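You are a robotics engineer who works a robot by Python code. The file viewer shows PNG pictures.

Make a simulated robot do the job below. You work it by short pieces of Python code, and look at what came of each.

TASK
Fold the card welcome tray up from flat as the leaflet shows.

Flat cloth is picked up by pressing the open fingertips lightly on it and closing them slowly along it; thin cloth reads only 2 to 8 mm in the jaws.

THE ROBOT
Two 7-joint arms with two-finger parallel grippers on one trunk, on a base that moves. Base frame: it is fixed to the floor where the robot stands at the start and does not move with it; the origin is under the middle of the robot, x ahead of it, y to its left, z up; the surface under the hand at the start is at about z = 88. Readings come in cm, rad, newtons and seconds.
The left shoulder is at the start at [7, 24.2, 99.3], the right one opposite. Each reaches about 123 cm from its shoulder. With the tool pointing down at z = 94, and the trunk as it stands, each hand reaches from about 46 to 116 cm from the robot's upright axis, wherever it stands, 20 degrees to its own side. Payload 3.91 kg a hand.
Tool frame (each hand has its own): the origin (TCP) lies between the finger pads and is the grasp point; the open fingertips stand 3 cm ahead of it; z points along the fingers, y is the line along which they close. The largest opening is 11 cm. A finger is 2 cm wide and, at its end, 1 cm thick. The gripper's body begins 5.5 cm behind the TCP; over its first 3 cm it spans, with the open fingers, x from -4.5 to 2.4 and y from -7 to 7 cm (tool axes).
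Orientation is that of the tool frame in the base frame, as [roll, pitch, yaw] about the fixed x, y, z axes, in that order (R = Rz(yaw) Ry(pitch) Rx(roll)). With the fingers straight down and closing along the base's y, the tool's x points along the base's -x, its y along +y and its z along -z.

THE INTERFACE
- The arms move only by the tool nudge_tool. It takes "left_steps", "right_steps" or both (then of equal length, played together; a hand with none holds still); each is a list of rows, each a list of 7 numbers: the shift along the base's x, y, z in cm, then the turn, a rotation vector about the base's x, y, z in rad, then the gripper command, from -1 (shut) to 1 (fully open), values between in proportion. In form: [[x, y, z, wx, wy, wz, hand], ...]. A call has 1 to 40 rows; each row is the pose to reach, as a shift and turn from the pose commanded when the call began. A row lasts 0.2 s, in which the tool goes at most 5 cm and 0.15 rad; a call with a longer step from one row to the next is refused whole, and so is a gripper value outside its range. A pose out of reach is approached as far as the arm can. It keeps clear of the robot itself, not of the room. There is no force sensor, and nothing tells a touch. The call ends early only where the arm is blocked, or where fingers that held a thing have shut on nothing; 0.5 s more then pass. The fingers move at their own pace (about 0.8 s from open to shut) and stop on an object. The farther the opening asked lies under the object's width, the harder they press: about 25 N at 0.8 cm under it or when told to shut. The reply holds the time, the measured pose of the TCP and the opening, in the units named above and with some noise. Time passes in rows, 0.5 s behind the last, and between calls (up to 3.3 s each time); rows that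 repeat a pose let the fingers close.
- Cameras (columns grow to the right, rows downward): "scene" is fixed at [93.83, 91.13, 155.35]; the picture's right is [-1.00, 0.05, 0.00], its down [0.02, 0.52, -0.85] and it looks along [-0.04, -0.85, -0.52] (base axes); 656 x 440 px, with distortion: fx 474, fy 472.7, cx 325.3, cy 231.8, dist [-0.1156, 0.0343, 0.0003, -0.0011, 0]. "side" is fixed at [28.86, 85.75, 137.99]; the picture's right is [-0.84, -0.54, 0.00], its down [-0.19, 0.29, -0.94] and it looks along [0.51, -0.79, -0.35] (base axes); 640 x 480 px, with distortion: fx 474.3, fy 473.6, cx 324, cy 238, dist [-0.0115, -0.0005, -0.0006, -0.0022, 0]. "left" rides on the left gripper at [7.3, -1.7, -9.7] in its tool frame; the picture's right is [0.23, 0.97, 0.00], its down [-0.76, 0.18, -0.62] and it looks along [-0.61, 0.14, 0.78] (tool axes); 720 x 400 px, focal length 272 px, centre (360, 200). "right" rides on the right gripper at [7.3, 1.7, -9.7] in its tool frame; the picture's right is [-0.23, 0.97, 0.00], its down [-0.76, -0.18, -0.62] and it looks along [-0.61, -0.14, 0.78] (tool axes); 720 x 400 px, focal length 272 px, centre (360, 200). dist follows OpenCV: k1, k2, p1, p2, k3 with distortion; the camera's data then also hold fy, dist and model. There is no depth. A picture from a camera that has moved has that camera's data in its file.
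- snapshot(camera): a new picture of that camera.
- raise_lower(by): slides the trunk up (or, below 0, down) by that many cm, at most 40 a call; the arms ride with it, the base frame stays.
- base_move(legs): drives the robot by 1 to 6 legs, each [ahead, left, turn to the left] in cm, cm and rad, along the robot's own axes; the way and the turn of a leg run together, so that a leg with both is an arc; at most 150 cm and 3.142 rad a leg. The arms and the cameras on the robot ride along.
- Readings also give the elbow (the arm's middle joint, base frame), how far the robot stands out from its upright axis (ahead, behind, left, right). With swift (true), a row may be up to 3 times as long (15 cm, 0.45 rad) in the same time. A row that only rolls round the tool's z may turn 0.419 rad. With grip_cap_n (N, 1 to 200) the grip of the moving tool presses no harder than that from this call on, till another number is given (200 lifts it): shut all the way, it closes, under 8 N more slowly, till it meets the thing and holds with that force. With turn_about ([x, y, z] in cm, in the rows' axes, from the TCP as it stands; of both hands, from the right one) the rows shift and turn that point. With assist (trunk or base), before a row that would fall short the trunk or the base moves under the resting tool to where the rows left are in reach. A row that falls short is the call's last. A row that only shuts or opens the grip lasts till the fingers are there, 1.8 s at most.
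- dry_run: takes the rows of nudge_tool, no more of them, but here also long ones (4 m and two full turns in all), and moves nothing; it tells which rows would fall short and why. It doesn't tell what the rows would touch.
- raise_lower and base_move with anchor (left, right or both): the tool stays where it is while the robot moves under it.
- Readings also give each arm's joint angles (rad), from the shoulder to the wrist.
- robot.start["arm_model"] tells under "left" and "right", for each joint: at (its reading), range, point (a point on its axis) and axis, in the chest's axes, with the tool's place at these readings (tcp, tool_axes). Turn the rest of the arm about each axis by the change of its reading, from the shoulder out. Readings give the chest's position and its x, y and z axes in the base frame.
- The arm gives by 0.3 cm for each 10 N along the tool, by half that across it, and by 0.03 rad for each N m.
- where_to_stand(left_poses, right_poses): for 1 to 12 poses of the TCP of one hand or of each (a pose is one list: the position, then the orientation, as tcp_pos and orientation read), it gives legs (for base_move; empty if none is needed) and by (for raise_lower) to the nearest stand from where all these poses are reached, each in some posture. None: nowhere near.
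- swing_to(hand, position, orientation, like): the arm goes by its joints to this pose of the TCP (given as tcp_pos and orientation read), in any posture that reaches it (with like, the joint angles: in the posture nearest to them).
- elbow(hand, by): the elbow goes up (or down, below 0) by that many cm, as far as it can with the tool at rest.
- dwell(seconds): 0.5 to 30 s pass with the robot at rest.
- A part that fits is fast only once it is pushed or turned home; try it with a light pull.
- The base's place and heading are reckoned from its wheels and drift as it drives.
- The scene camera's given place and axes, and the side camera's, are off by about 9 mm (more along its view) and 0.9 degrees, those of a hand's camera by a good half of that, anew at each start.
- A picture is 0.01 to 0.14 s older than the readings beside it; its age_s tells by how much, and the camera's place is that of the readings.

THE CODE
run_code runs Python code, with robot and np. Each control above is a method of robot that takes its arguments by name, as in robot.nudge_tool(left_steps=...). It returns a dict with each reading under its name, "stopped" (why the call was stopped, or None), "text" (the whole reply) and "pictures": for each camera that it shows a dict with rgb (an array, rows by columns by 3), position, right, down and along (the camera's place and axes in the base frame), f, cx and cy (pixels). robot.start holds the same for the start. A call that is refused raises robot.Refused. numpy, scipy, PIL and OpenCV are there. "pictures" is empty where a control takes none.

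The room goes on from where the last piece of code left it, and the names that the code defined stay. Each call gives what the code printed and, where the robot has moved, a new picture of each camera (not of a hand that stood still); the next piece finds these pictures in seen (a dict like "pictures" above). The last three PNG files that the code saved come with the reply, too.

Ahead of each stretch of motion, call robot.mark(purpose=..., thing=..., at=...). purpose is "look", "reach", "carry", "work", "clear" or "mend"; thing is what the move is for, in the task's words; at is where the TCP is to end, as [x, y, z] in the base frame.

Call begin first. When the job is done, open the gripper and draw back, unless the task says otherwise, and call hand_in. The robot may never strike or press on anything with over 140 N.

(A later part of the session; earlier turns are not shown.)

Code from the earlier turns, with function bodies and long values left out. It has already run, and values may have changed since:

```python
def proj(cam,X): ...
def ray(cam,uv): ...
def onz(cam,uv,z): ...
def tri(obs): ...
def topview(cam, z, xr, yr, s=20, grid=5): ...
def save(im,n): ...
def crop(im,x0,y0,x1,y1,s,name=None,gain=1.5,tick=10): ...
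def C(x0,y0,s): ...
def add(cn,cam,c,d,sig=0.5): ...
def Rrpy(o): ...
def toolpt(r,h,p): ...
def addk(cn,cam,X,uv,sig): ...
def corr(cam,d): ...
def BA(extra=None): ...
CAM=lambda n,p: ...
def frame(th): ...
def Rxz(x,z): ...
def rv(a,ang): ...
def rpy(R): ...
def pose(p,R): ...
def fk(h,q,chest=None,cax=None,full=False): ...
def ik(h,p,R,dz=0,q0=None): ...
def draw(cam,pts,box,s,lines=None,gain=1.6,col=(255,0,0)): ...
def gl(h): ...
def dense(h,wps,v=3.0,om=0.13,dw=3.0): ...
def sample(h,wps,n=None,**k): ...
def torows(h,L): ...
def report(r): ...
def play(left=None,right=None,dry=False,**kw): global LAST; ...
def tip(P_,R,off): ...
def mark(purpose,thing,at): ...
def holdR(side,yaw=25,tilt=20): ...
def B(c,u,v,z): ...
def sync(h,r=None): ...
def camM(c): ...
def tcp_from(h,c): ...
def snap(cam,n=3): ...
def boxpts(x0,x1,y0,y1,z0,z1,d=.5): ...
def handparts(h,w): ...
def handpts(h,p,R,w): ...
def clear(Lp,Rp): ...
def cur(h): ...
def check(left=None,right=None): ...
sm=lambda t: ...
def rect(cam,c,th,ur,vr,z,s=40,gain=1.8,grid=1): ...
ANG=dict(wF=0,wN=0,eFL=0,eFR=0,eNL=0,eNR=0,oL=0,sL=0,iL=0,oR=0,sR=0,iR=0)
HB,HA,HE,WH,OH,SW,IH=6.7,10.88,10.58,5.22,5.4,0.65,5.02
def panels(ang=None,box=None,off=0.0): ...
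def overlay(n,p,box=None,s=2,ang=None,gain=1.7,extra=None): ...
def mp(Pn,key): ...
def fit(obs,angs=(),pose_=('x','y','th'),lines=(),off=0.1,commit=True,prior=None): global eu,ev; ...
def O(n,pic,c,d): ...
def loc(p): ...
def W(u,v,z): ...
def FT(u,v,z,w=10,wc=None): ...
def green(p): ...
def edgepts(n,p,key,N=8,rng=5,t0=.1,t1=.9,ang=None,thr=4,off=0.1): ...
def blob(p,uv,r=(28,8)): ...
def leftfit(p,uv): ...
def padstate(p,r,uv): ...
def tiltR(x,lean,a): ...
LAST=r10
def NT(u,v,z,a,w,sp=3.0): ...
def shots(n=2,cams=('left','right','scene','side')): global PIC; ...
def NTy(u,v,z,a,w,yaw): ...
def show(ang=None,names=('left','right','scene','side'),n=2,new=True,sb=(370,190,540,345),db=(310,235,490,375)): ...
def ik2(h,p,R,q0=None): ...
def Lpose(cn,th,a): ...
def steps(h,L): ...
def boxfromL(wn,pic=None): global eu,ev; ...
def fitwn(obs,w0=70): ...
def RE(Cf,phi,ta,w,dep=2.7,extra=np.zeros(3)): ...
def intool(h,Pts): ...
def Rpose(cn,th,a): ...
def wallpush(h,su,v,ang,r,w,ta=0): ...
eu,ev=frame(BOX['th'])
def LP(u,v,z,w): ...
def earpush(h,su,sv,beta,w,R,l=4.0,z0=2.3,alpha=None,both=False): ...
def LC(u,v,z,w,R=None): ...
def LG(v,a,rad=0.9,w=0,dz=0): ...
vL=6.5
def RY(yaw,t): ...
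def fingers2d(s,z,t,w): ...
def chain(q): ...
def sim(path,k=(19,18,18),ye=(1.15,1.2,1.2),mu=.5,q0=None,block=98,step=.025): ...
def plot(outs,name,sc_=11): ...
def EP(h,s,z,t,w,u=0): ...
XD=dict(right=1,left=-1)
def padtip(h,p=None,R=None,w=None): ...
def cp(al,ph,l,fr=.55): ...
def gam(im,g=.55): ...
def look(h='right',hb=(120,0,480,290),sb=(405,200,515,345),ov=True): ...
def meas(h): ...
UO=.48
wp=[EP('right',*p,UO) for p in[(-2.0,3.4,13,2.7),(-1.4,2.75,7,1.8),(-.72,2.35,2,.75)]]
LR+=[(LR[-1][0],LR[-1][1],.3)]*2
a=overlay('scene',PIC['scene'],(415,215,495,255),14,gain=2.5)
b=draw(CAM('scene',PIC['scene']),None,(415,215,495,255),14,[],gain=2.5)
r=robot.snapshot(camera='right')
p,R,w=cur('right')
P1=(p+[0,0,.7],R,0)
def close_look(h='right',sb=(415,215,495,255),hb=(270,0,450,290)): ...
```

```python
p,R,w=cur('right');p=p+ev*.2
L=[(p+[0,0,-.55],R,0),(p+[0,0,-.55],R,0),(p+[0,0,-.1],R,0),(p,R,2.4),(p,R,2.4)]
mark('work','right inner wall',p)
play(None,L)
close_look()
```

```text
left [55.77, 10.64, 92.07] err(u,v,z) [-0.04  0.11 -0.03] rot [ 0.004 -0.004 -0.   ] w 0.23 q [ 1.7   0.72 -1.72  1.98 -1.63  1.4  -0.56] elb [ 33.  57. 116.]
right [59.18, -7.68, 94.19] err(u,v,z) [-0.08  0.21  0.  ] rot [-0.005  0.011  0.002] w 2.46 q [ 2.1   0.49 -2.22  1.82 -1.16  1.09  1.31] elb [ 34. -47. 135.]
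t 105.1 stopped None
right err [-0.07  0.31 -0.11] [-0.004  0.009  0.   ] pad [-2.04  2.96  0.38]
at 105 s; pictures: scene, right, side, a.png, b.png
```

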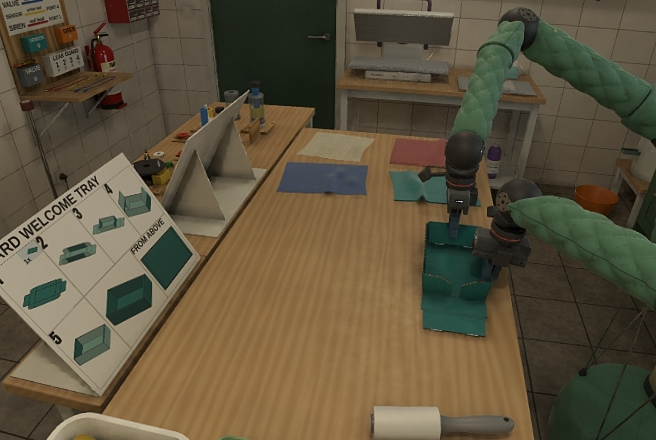

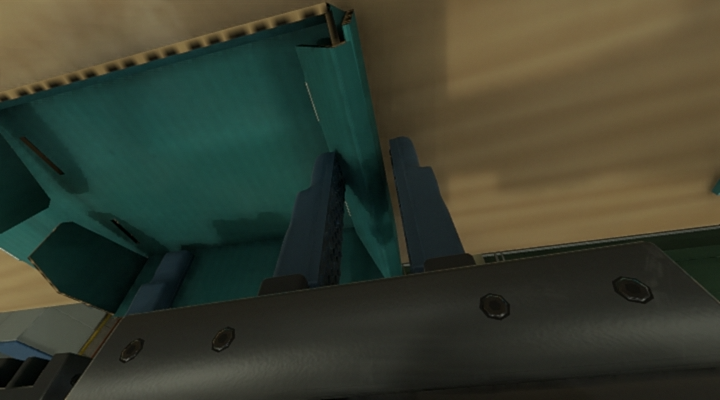

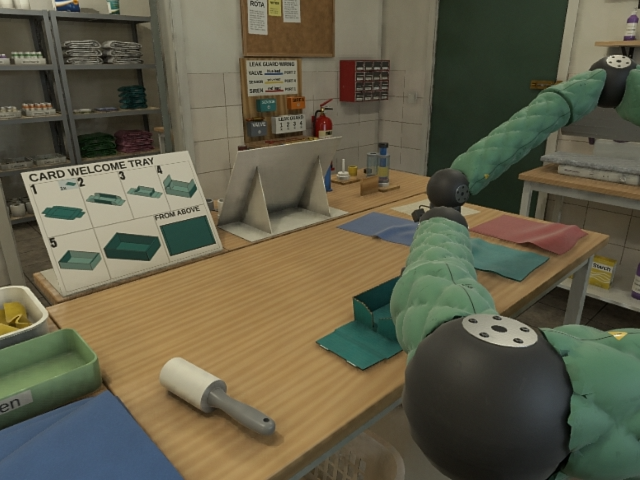

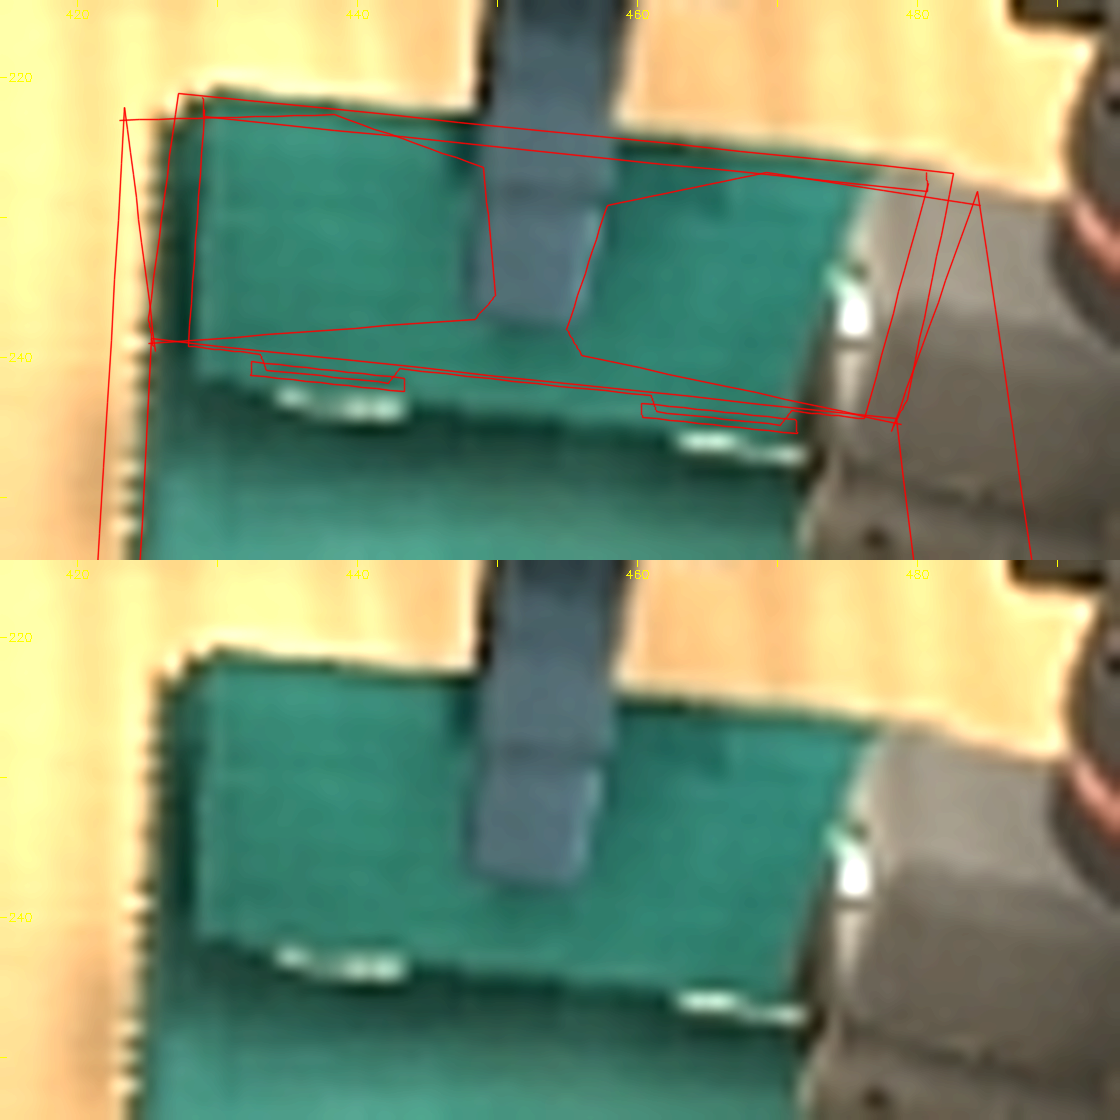

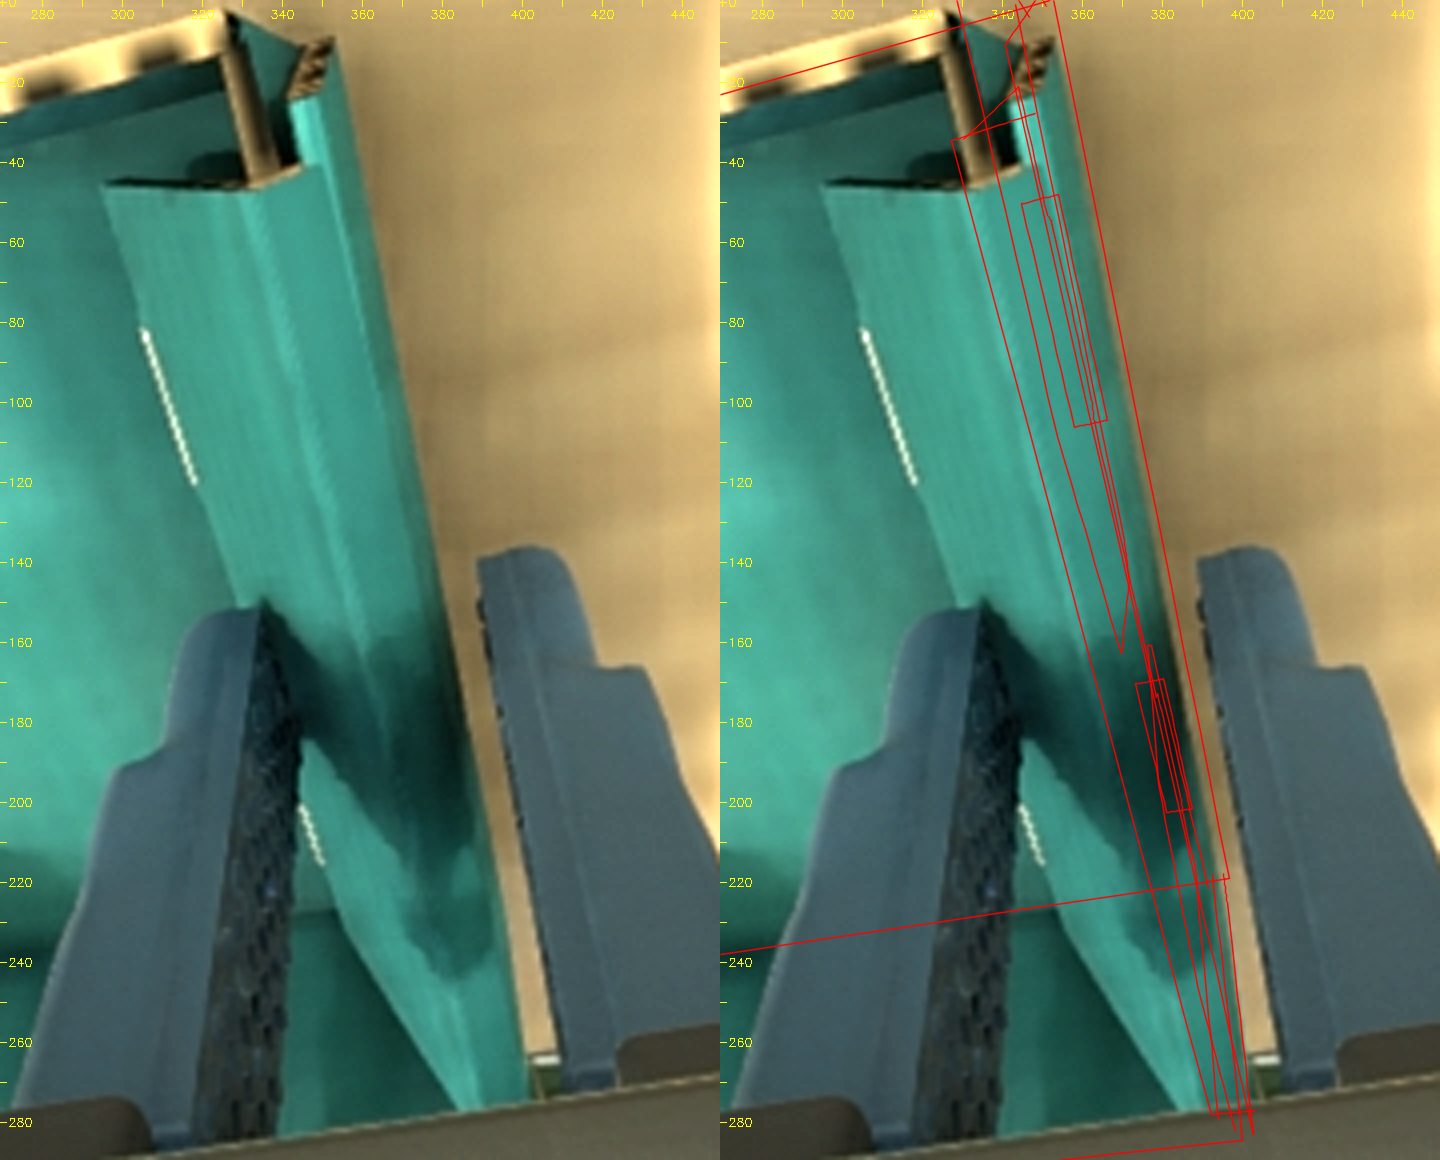

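```python
shots(8)
save(draw(CAM('right',PIC['right']),None,(0,0,440,320),4,[],gain=2.4),'a.png')
save(draw(CAM('scene',PIC['scene']),None,(405,200,515,345),9,[],gain=2.4),'b.png')
save(draw(CAM('right',PIC['right']),None,(285,0,365,70),14,[],gain=2.6),'c.png')
meas('right');meas('left')
```

```text
right err [-0.07  0.31 -0.11] [-0.004  0.009  0.   ] pad [-2.04  2.96  0.38]
left err [-0.03  0.11 -0.08] [ 0.003 -0.003  0.002] pad [-4.1   0.89 -6.85]
at 105 s; pictures: a.png, b.png, c.png
```

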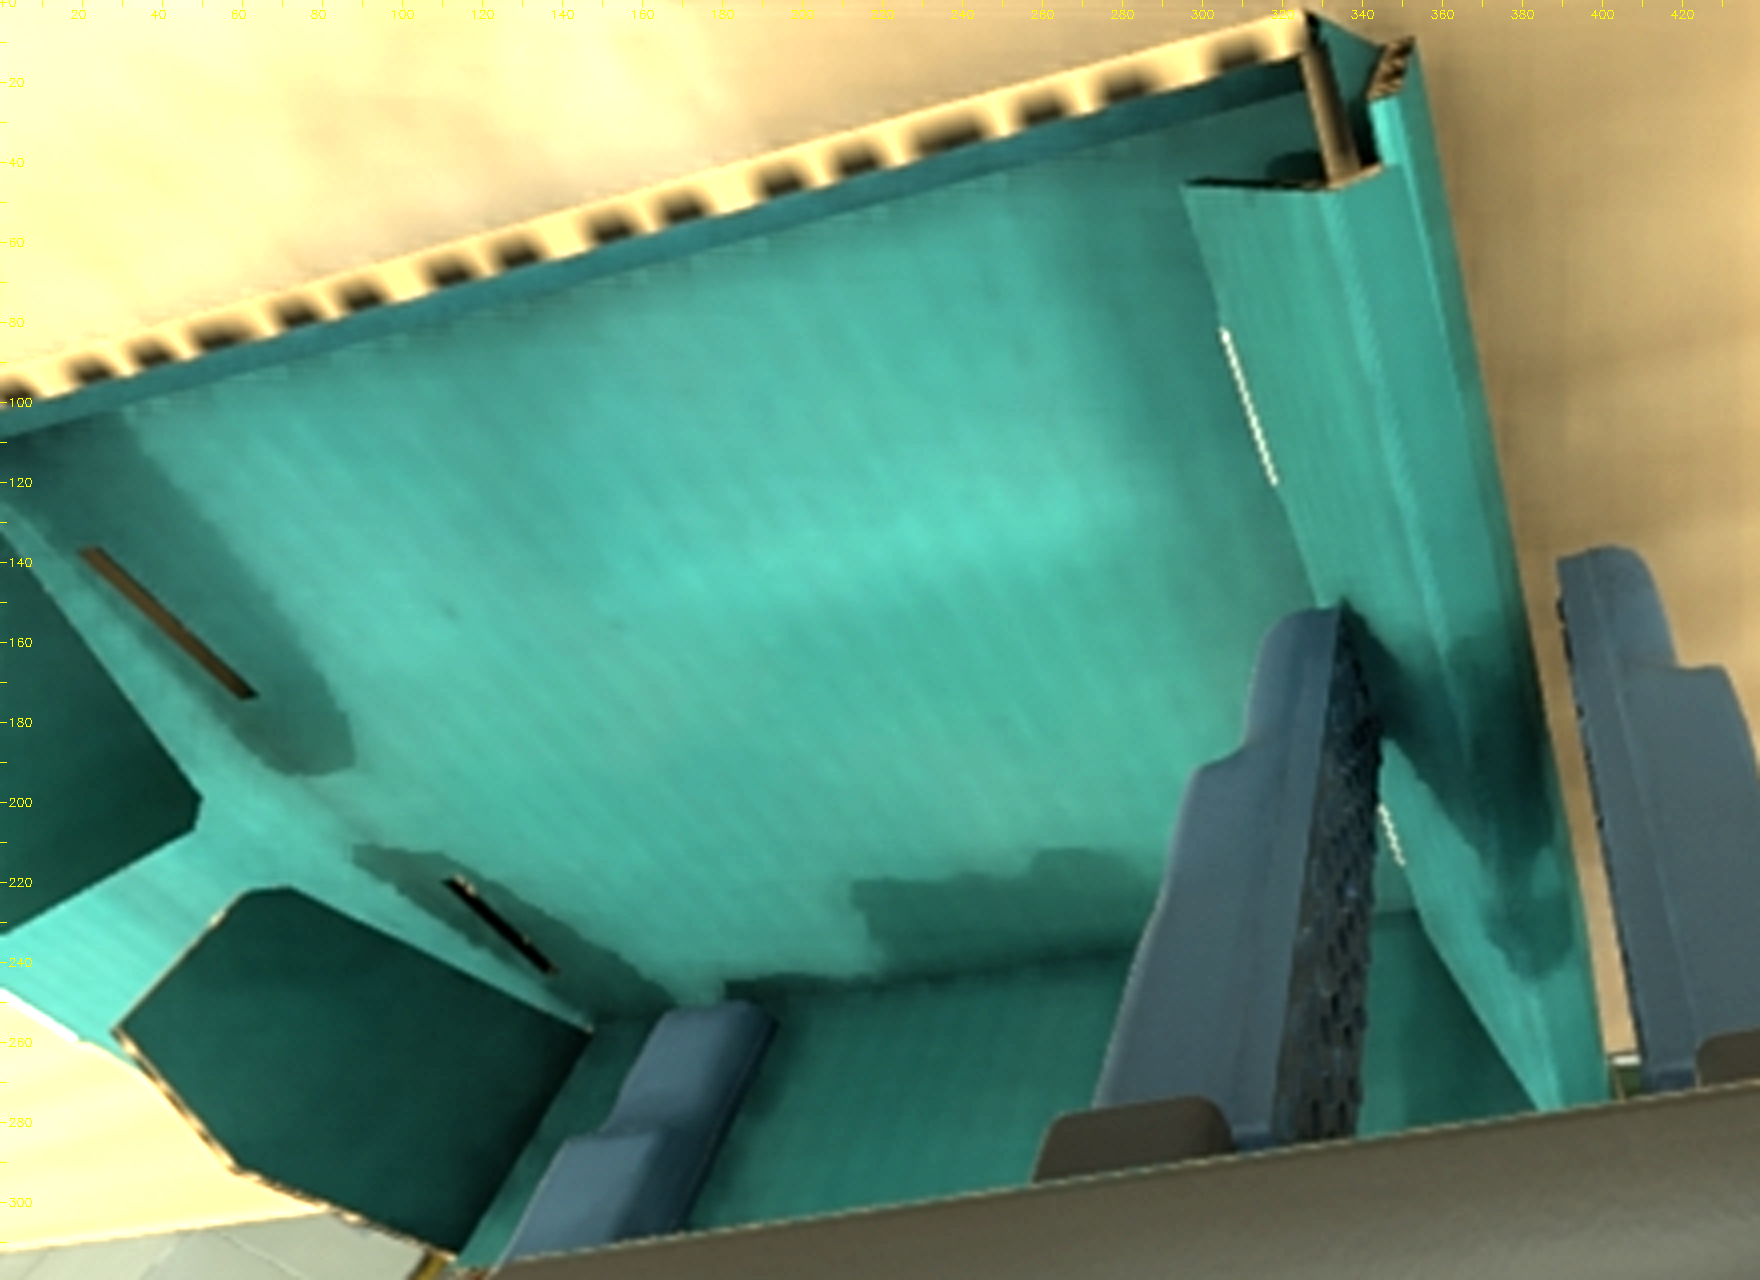

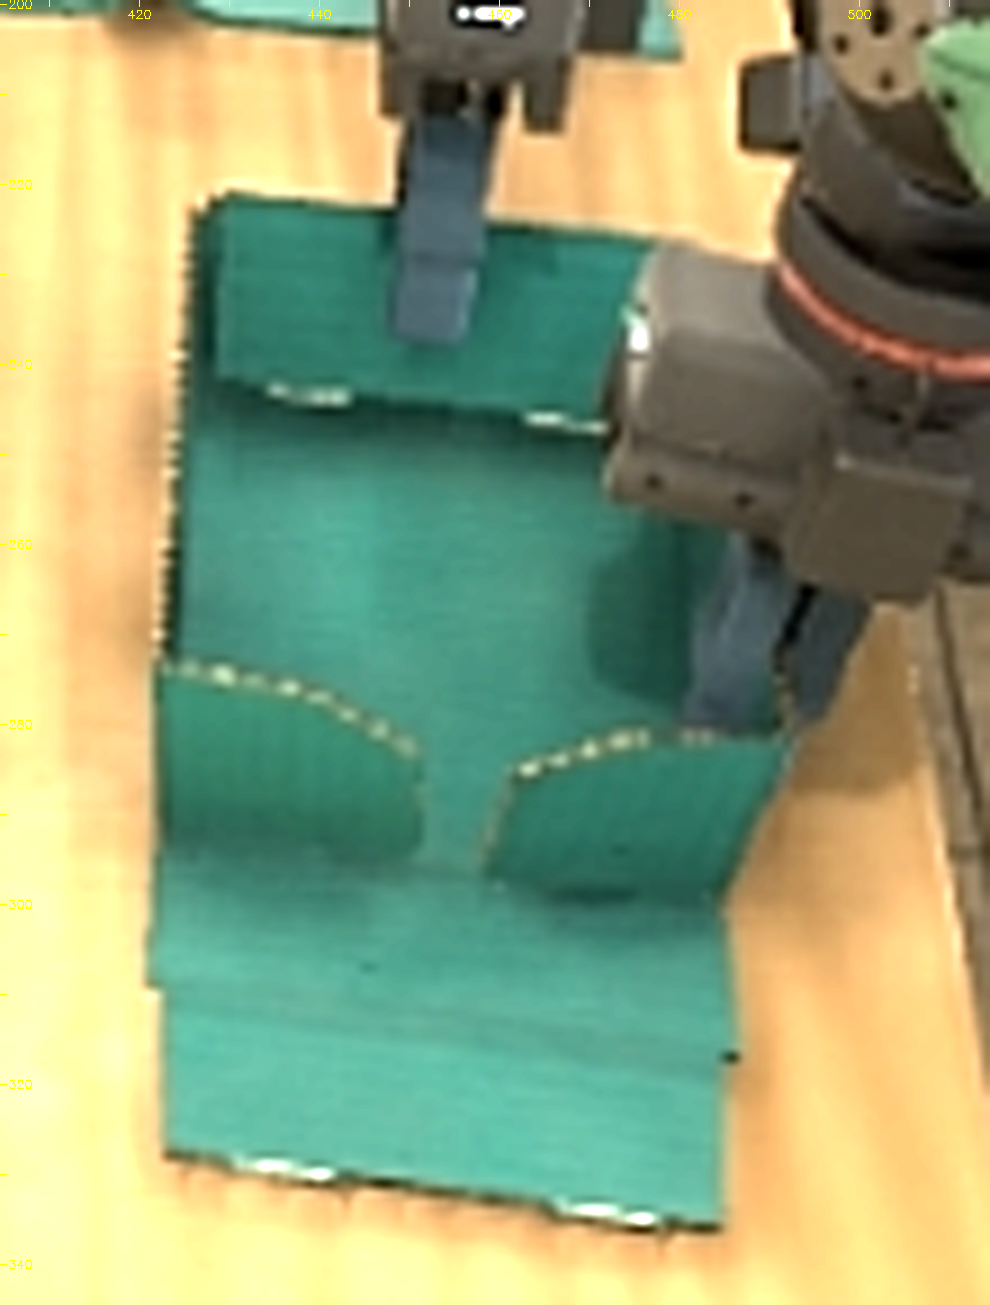

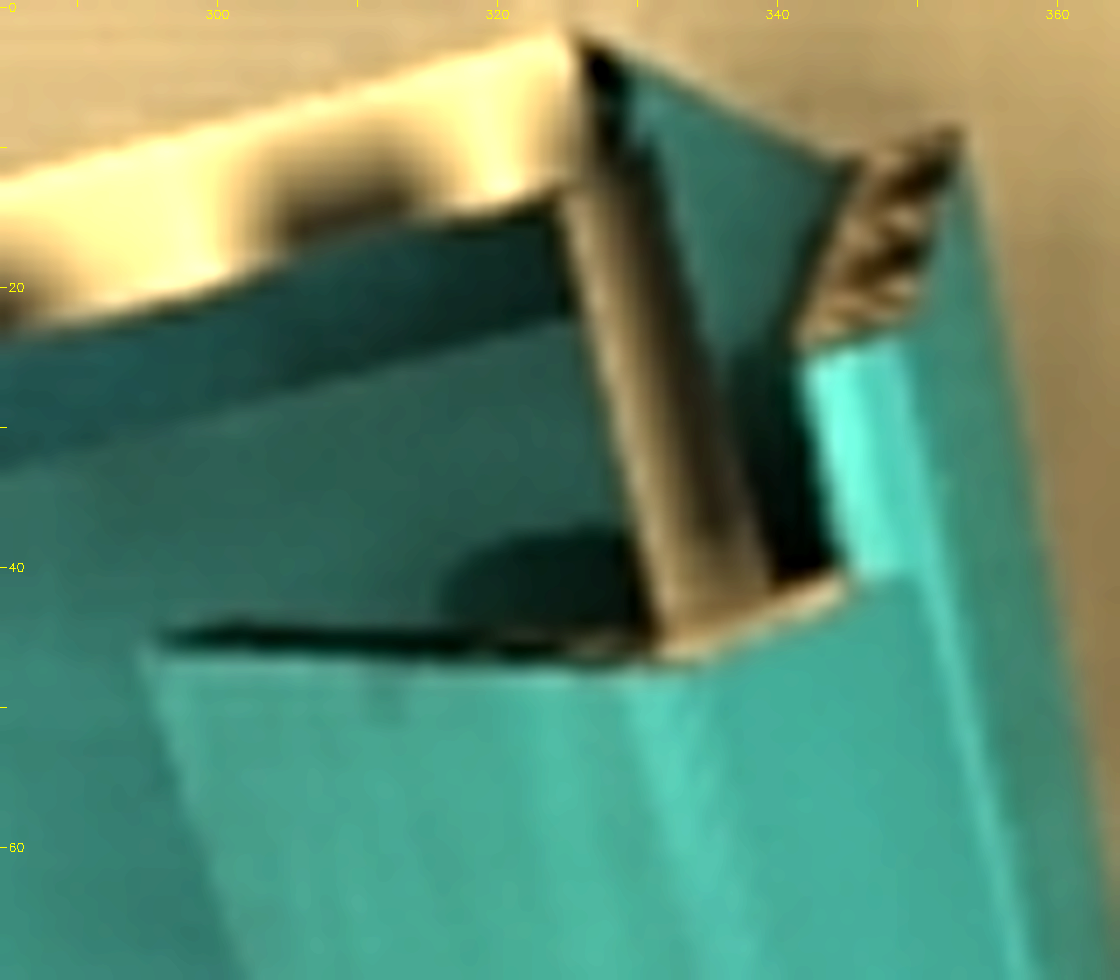

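```python
cs=C(405,200,9);cr=C(0,0,4);cc=C(285,0,14)
obs=O('scene',PIC['scene'],cs,{('iL',1):(165,1156),('iL',10):(722,1230),('wF',2):(192,213),('wF',1):(158,662),('iR',1):(217,376),('iR',0):(226,195),('oL',2):(148,985),('oL',3):(740,1055)})
obs+=O('right',PIC['right'],cr,{('base',3):(590,1028),('slotFL',1):(101,548),('slotFL',2):(77,553),('slotFL',0):(260,695),('slotFL',3):(240,699)})
obs+=O('right',PIC['right'],cc,{('iR',1):(155,640),('oR',2):(852,350),('iR',0):(690,650),('wF',2):(595,108),('oR',0):(925,145)})
ANG.update(wF=88,sR=70,iR=80)
fit(obs,('wF','oR','sR','iR'),('x','y','th'),off=0)
meas('right')
def EQ(h,s,z,t,w,u=0,lean=0):
    sv=-1 if h=='right' else 1
    R=rv(ev,lean)@tiltR(XD[h]*eu,sv*ev,t);sg=-np.sign(R[:,1]@ev*sv)
    return (tip(W(u,sv*(HA+s),z+.1),R,(0,sg*w/2,3)),R,w)
print(loc(EQ('right',0,0,0,0,0,10)[0]))
for tl in (7,3,1):
  for ln in (0,8,12):
    print(tl,ln,[round(float(clear(LG(vL,tl,.9,0,.08),EQ('right',*p,u=.45,lean=ln))),1) for p in [(-2,3,2,2.4),(-.72,2.5,-7,1.3),(-.72,.8,-7,1.3)]])
print(cur('left')[0],LG(vL,7,.9,0,.08)[0])
save(overlay('right',PIC['right'],(0,0,440,320),4,gain=2.4),'a.png')
```

```text
c [61.01   2.519 88.15 ] th -14.09 {'ru': np.float64(0.0), 'rv': np.float64(0.0)} {'wF': 83.8, 'oR': 89.6, 'sR': 50.0, 'iR': 104.3} res [ 1.9  1.6  1.8  1.5  1.  -1.4  1.9  0.3  1.2 -0.5  1.5 -0.5  0.9  1.1  1.8  2.2 -0.2  0.1 -1.5 -0.6 -1.4 -0.5 -0.5 -0.2 -0.8 -0.1 -0.   0.   0.5
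 -1.  -0.7  1.9  2.6 -0.8  1.9 -0.3]
right err [-0.07  0.31 -0.11] [-0.004  0.009  0.   ] pad [-1.93  2.96  0.68]
[  0.52 -10.88   3.05]
7 0 [0.8, 0.8, 1.4]
7 8 [2.3, 2.4, 2.6]
7 12 [3.0, 3.1, 3.4]
3 0 [0.2, 0.2, 1.0]
3 8 [1.3, 1.4, 1.7]
3 12 [2.0, 2.1, 2.5]
1 0 [0.2, 0.2, 0.9]
1 8 [0.8, 0.9, 1.2]
1 12 [1.5, 1.6, 2.0]
[55.781 10.52  92.101] [55.633 10.571 92.101]
at 105 s; pictures: a.png
```

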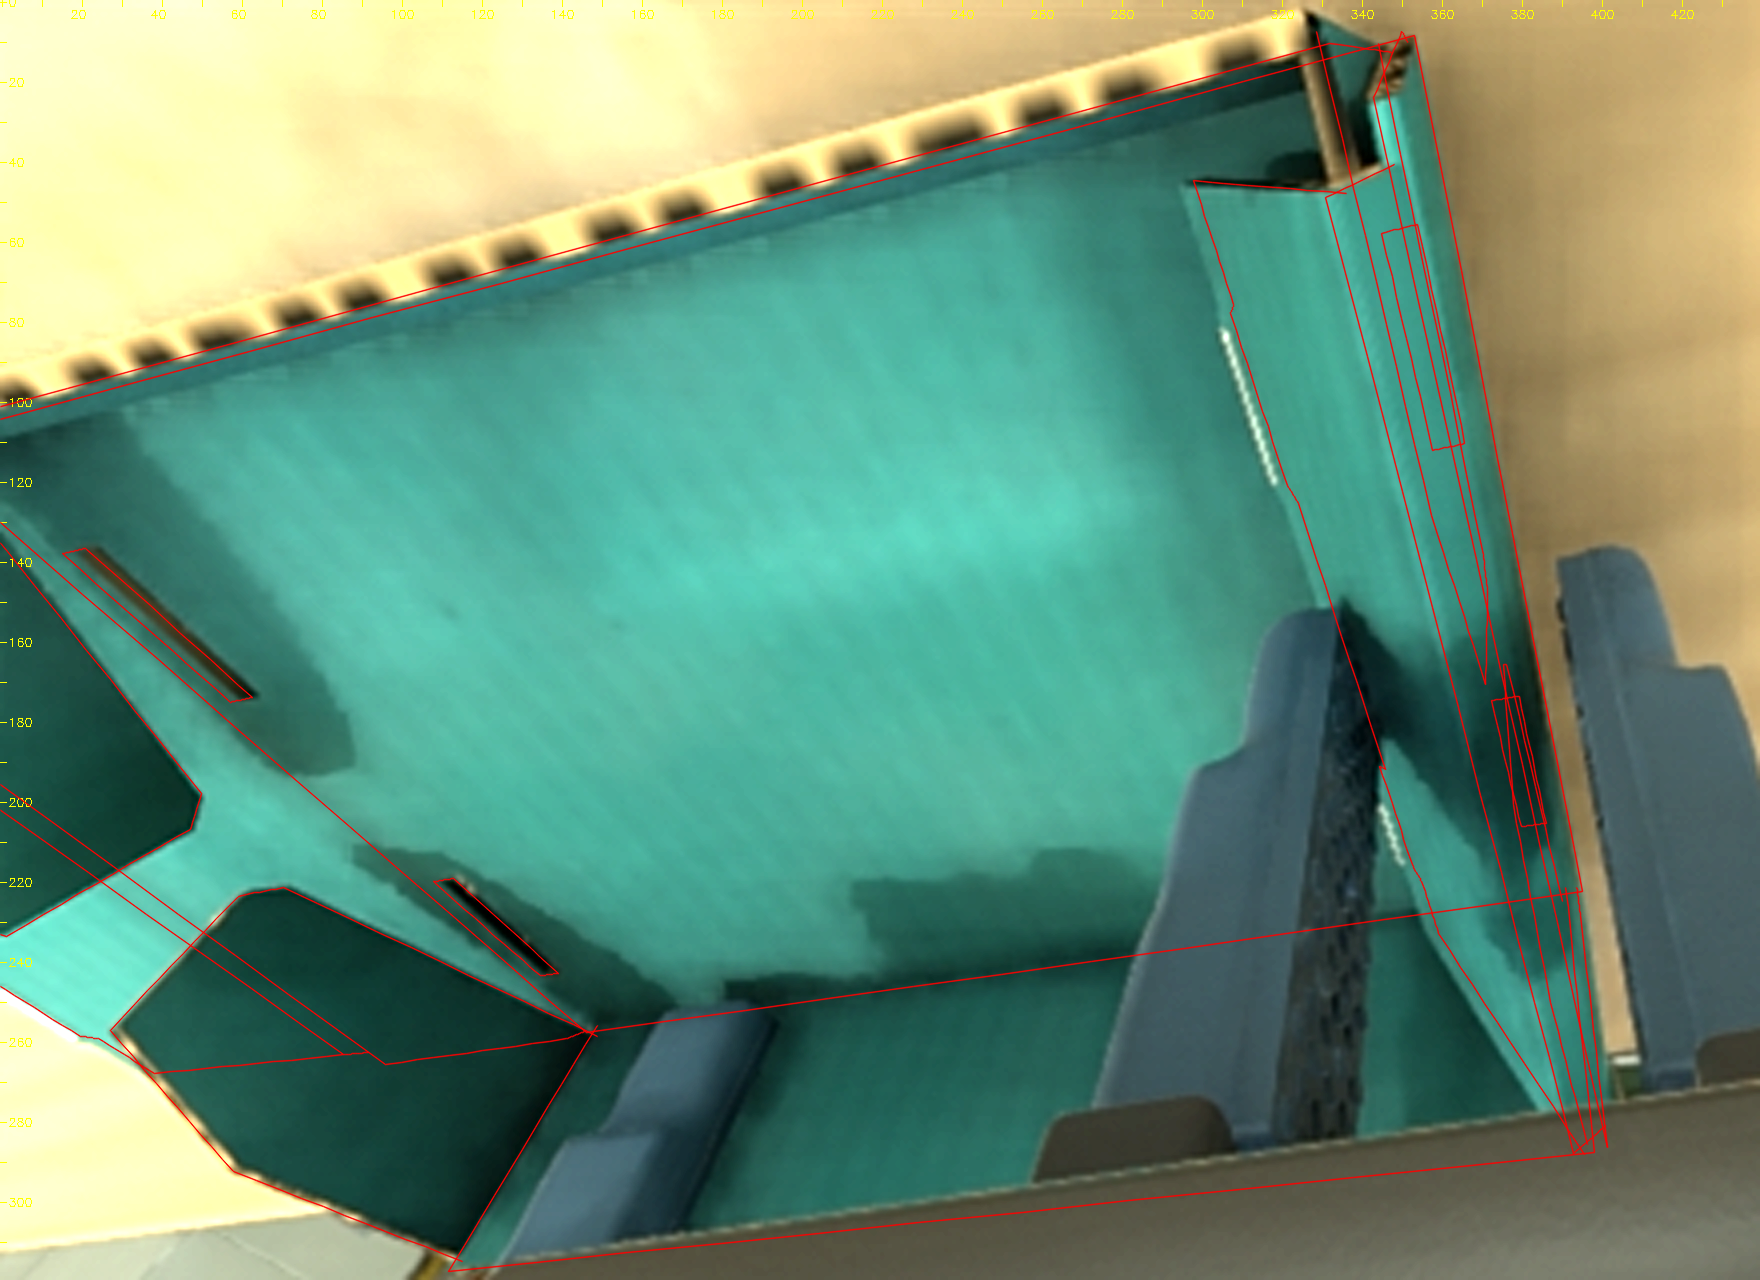

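```python
def ltilt(deg):
    p,R,w=cur('left');c=p+R@np.array([0,0,3.9]);R2=rv(-R[:,0],deg)@R;return (tip(c,R2,(0,0,3.9)),R2,w)
Lt=ltilt(4);print(np.degrees(np.arccos(-Lt[1][2,2])))
UO=.65;ds=.15
wp=[EQ('right',s+ds,z,t,w,UO,ln) for s,z,t,w,ln in[(-1.45,2.6,-4,2.0,10),(-.72,2.1,-8,1.32,12)]]
LR=sample('right',wp,n=6)
p,R,w=LR[-1];LR+=[(p+[0,0,-.2],R,.9),(p+[0,0,-.3],R,.9)]+[(p+[0,0,-d],R,.9) for d in(.55,.8,1.05,1.25,1.25,1.25)]
LL=[cur('left')]*2+sample('left',[Lt],n=3)
print(steps('right',LR));check(LL,LR);r=play(LL,LR,dry=True)
```

```text
2.9999999999999227
(np.float64(0.33619909255469704), np.float64(0.04688650903994988))
hand gap [1.4 1.9 1.9 2.  2.  2.3 2.3 2.4 2.4 2.5 2.5 2.6 2.6 2.6]
lowest [np.float64(0.96), np.float64(0.64)]
14 rows; every row is in reach
at 105 s; pictures: scene, side
```

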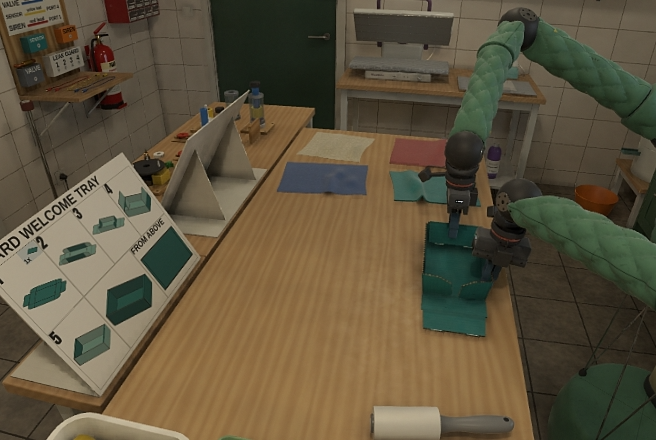

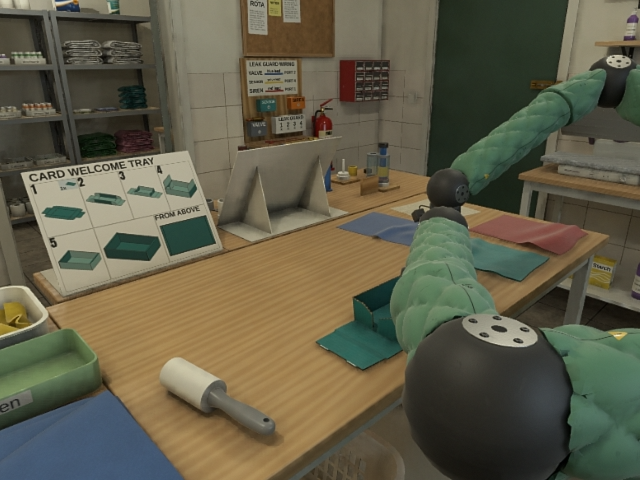

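```python
mark('work','right inner wall',LR[-1][0])
play(LL,LR)
ANG.update(oR=90,sR=90,iR=90,wN=87,wF=87);close_look();meas('left')
```

```text
left [55.91, 10.52, 91.96] err(u,v,z) [-0.15  0.03 -0.16] rot [ 0.003 -0.013 -0.003] w 0.23 q [ 1.69  0.7  -1.72  1.94 -1.57  1.44 -0.59] elb [ 34.  56. 116.]
right [59.67, -7.92, 92.58] err(u,v,z) [-0.05  0.09  0.58] rot [ 0.01   0.006 -0.001] w 1.35 q [ 2.03  0.42 -2.21  1.68 -1.    1.31  1.2 ] elb [ 36. -44. 132.]
t 108.0 stopped None
right err [0.07 0.07 0.56] [ 0.01   0.001 -0.001] pad [-0.47  1.44  0.72]
left err [-0.18  0.15 -0.21] [ 0.001 -0.015 -0.002] pad [-4.24  0.78 -6.72]
at 108 s; pictures: scene, right, left, side, a.png, b.png
```

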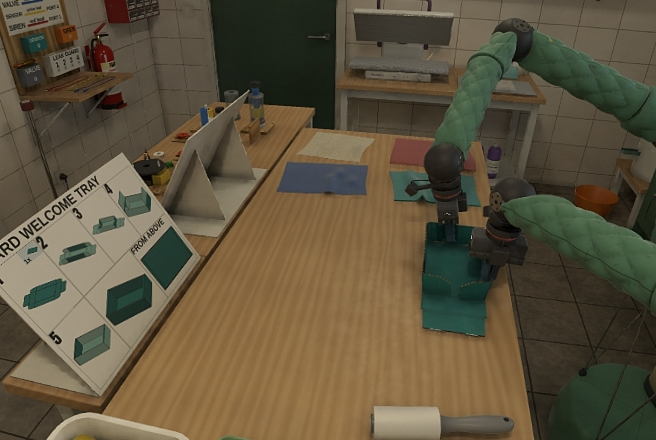

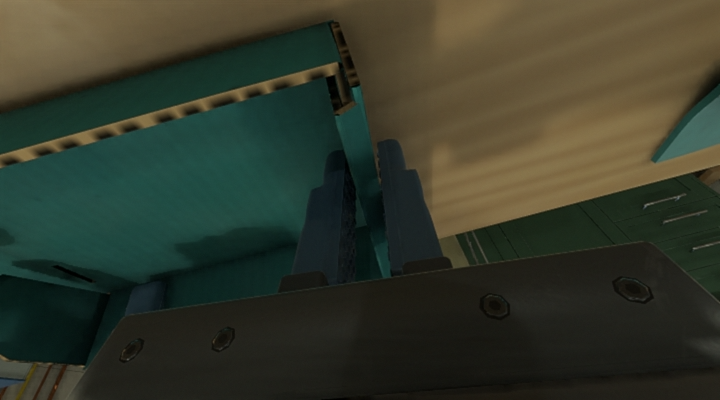

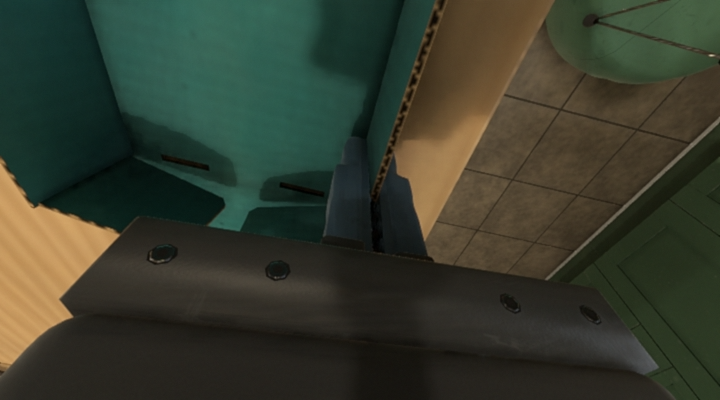

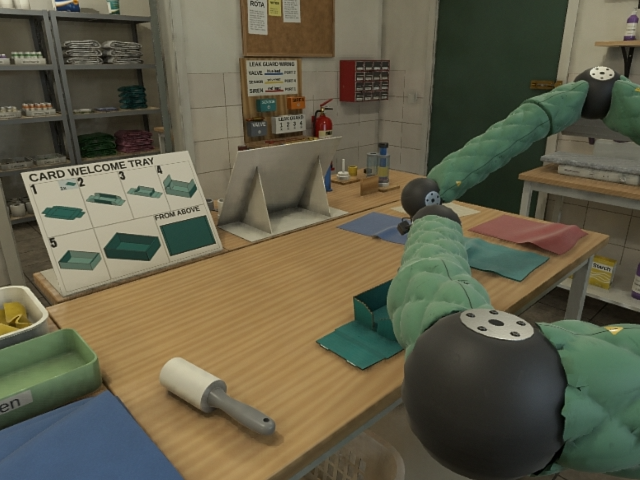

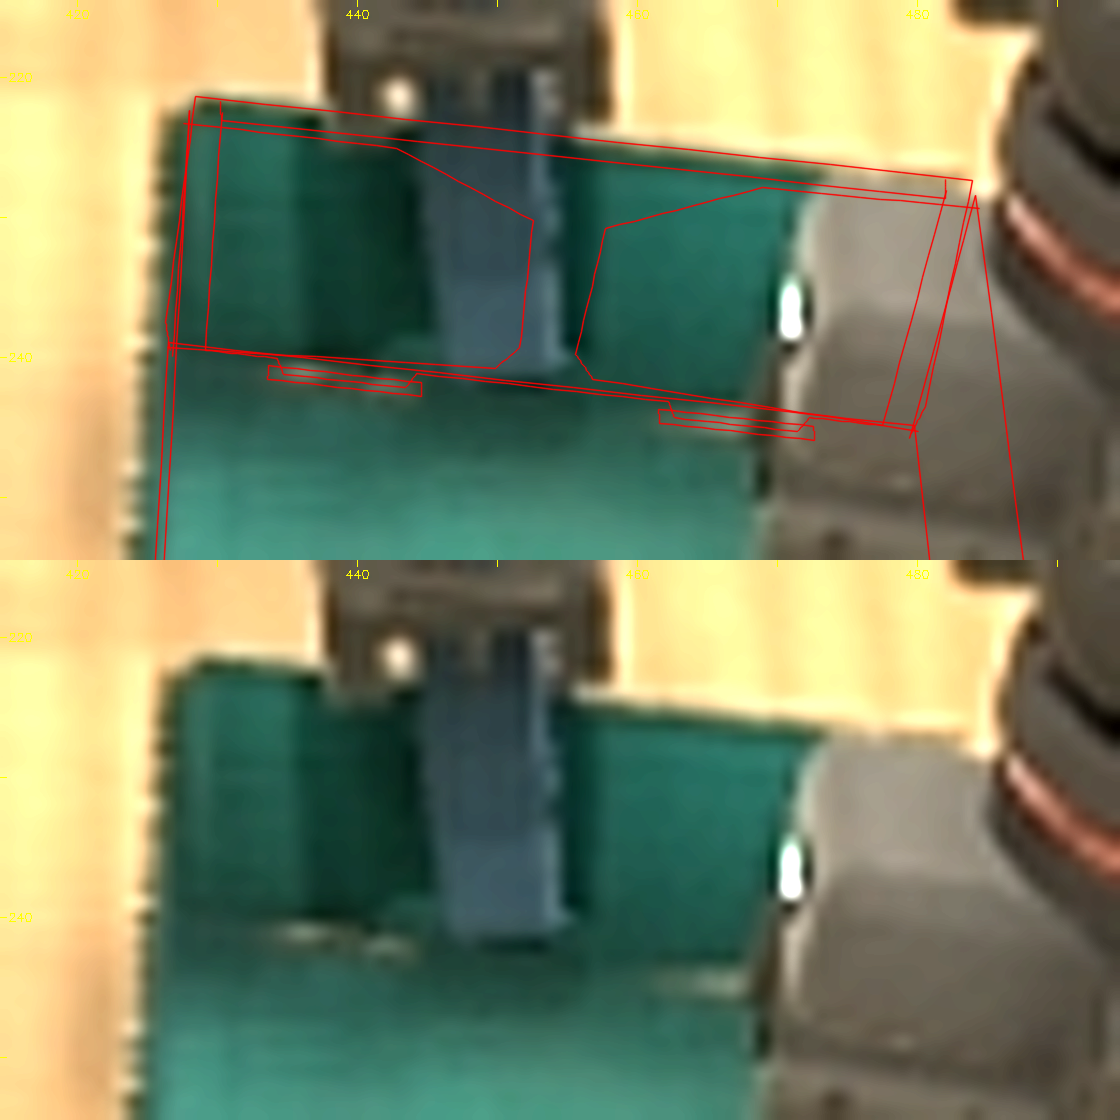

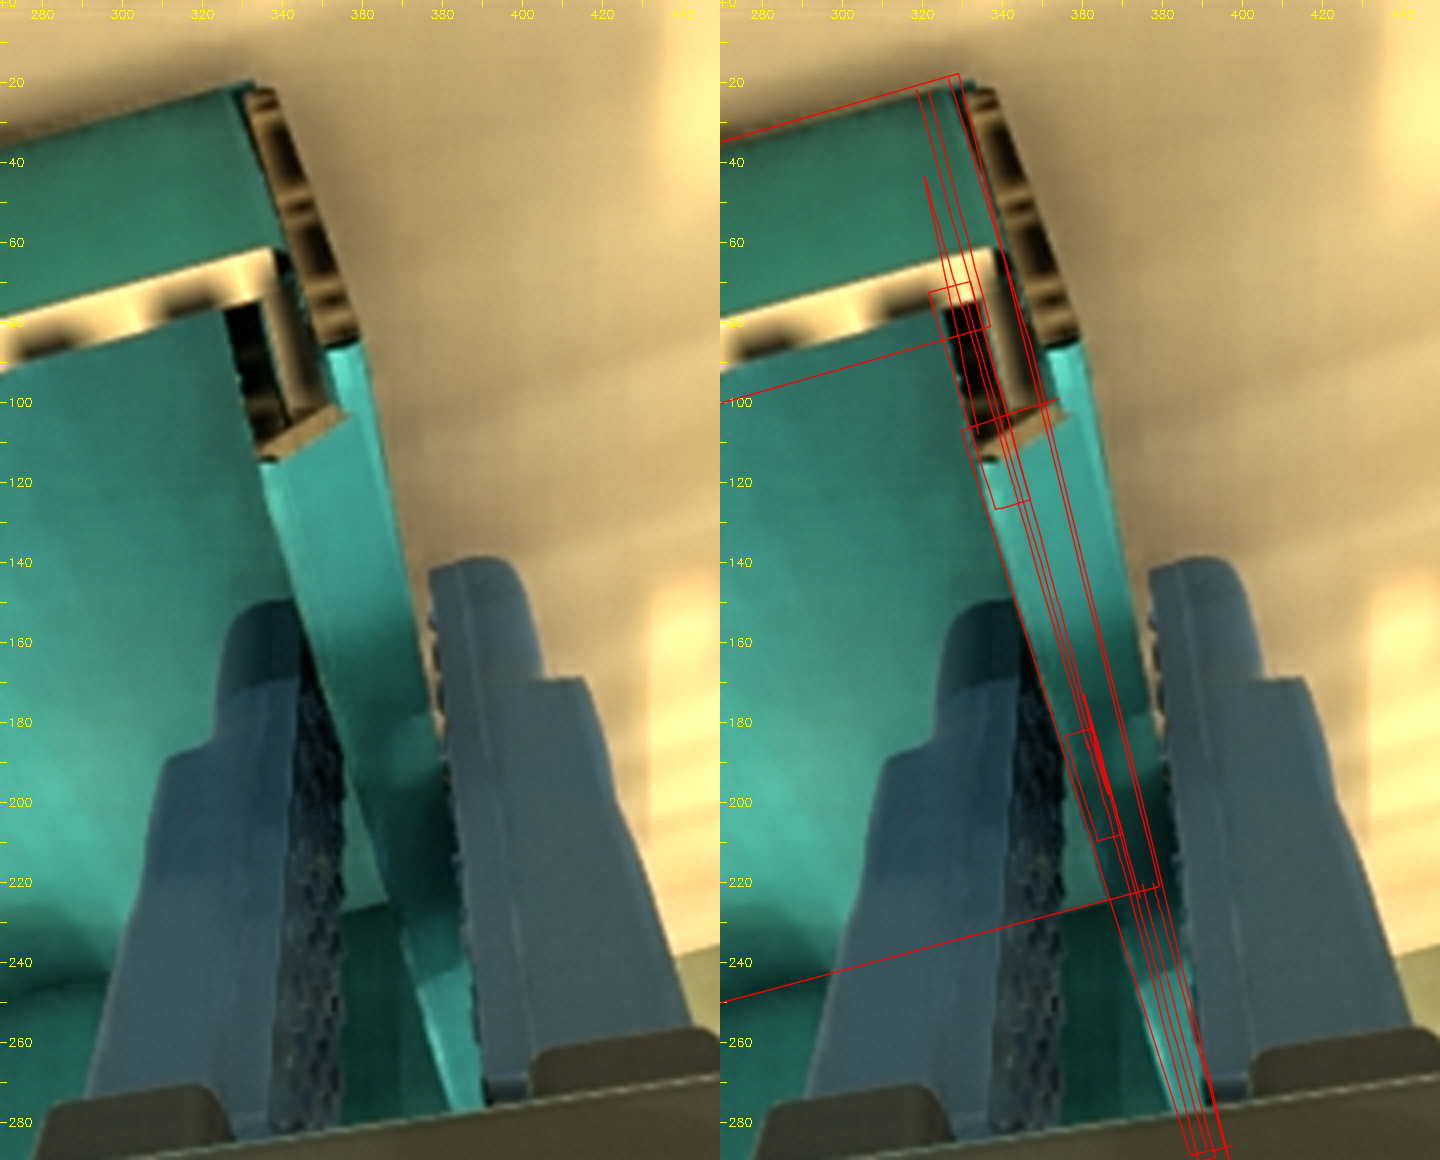

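```python
p,R,w=cur('right')
L=[(p+[0,0,.3],R,1.6)]+[EQ('right',-.3+.1-w_/2+ds_,z,t,w_,.65,12) for ds_,z,t,w_ in[(.2,1.5,-5,2.2),(0,1.6,0,2.6),(0,1.6,0,2.6)]]
print(steps('right',L));check(None,L)
mark('work','right inner wall',L[-1][0])
play(None,L)
close_look()
```

```text
(np.float64(0.3775751422658253), np.float64(0.08726646259971647))
hand gap [2.5 2.4 2.4 2.4]
lowest [np.float64(1.03), np.float64(0.89)]
left [55.95, 10.44, 92.15] err(u,v,z) [-0.09 -0.03  0.03] rot [-0.    -0.007 -0.007] w 0.23 q [ 1.7   0.7  -1.72  1.94 -1.57  1.44 -0.59] elb [ 34.  57. 117.]
right [59.68, -7.79, 92.61] err(u,v,z) [-0.05  0.36 -0.07] rot [-0.004  0.012 -0.001] w 2.66 q [ 2.02  0.48 -2.18  1.71 -0.99  1.23  1.19] elb [ 36. -46. 131.]
t 109.2 stopped None
right err [ 0.04  0.27 -0.04] [-0.007  0.011  0.   ] pad [-1.75  1.55  0.66]
at 109 s; pictures: scene, right, side, a.png, b.png
```

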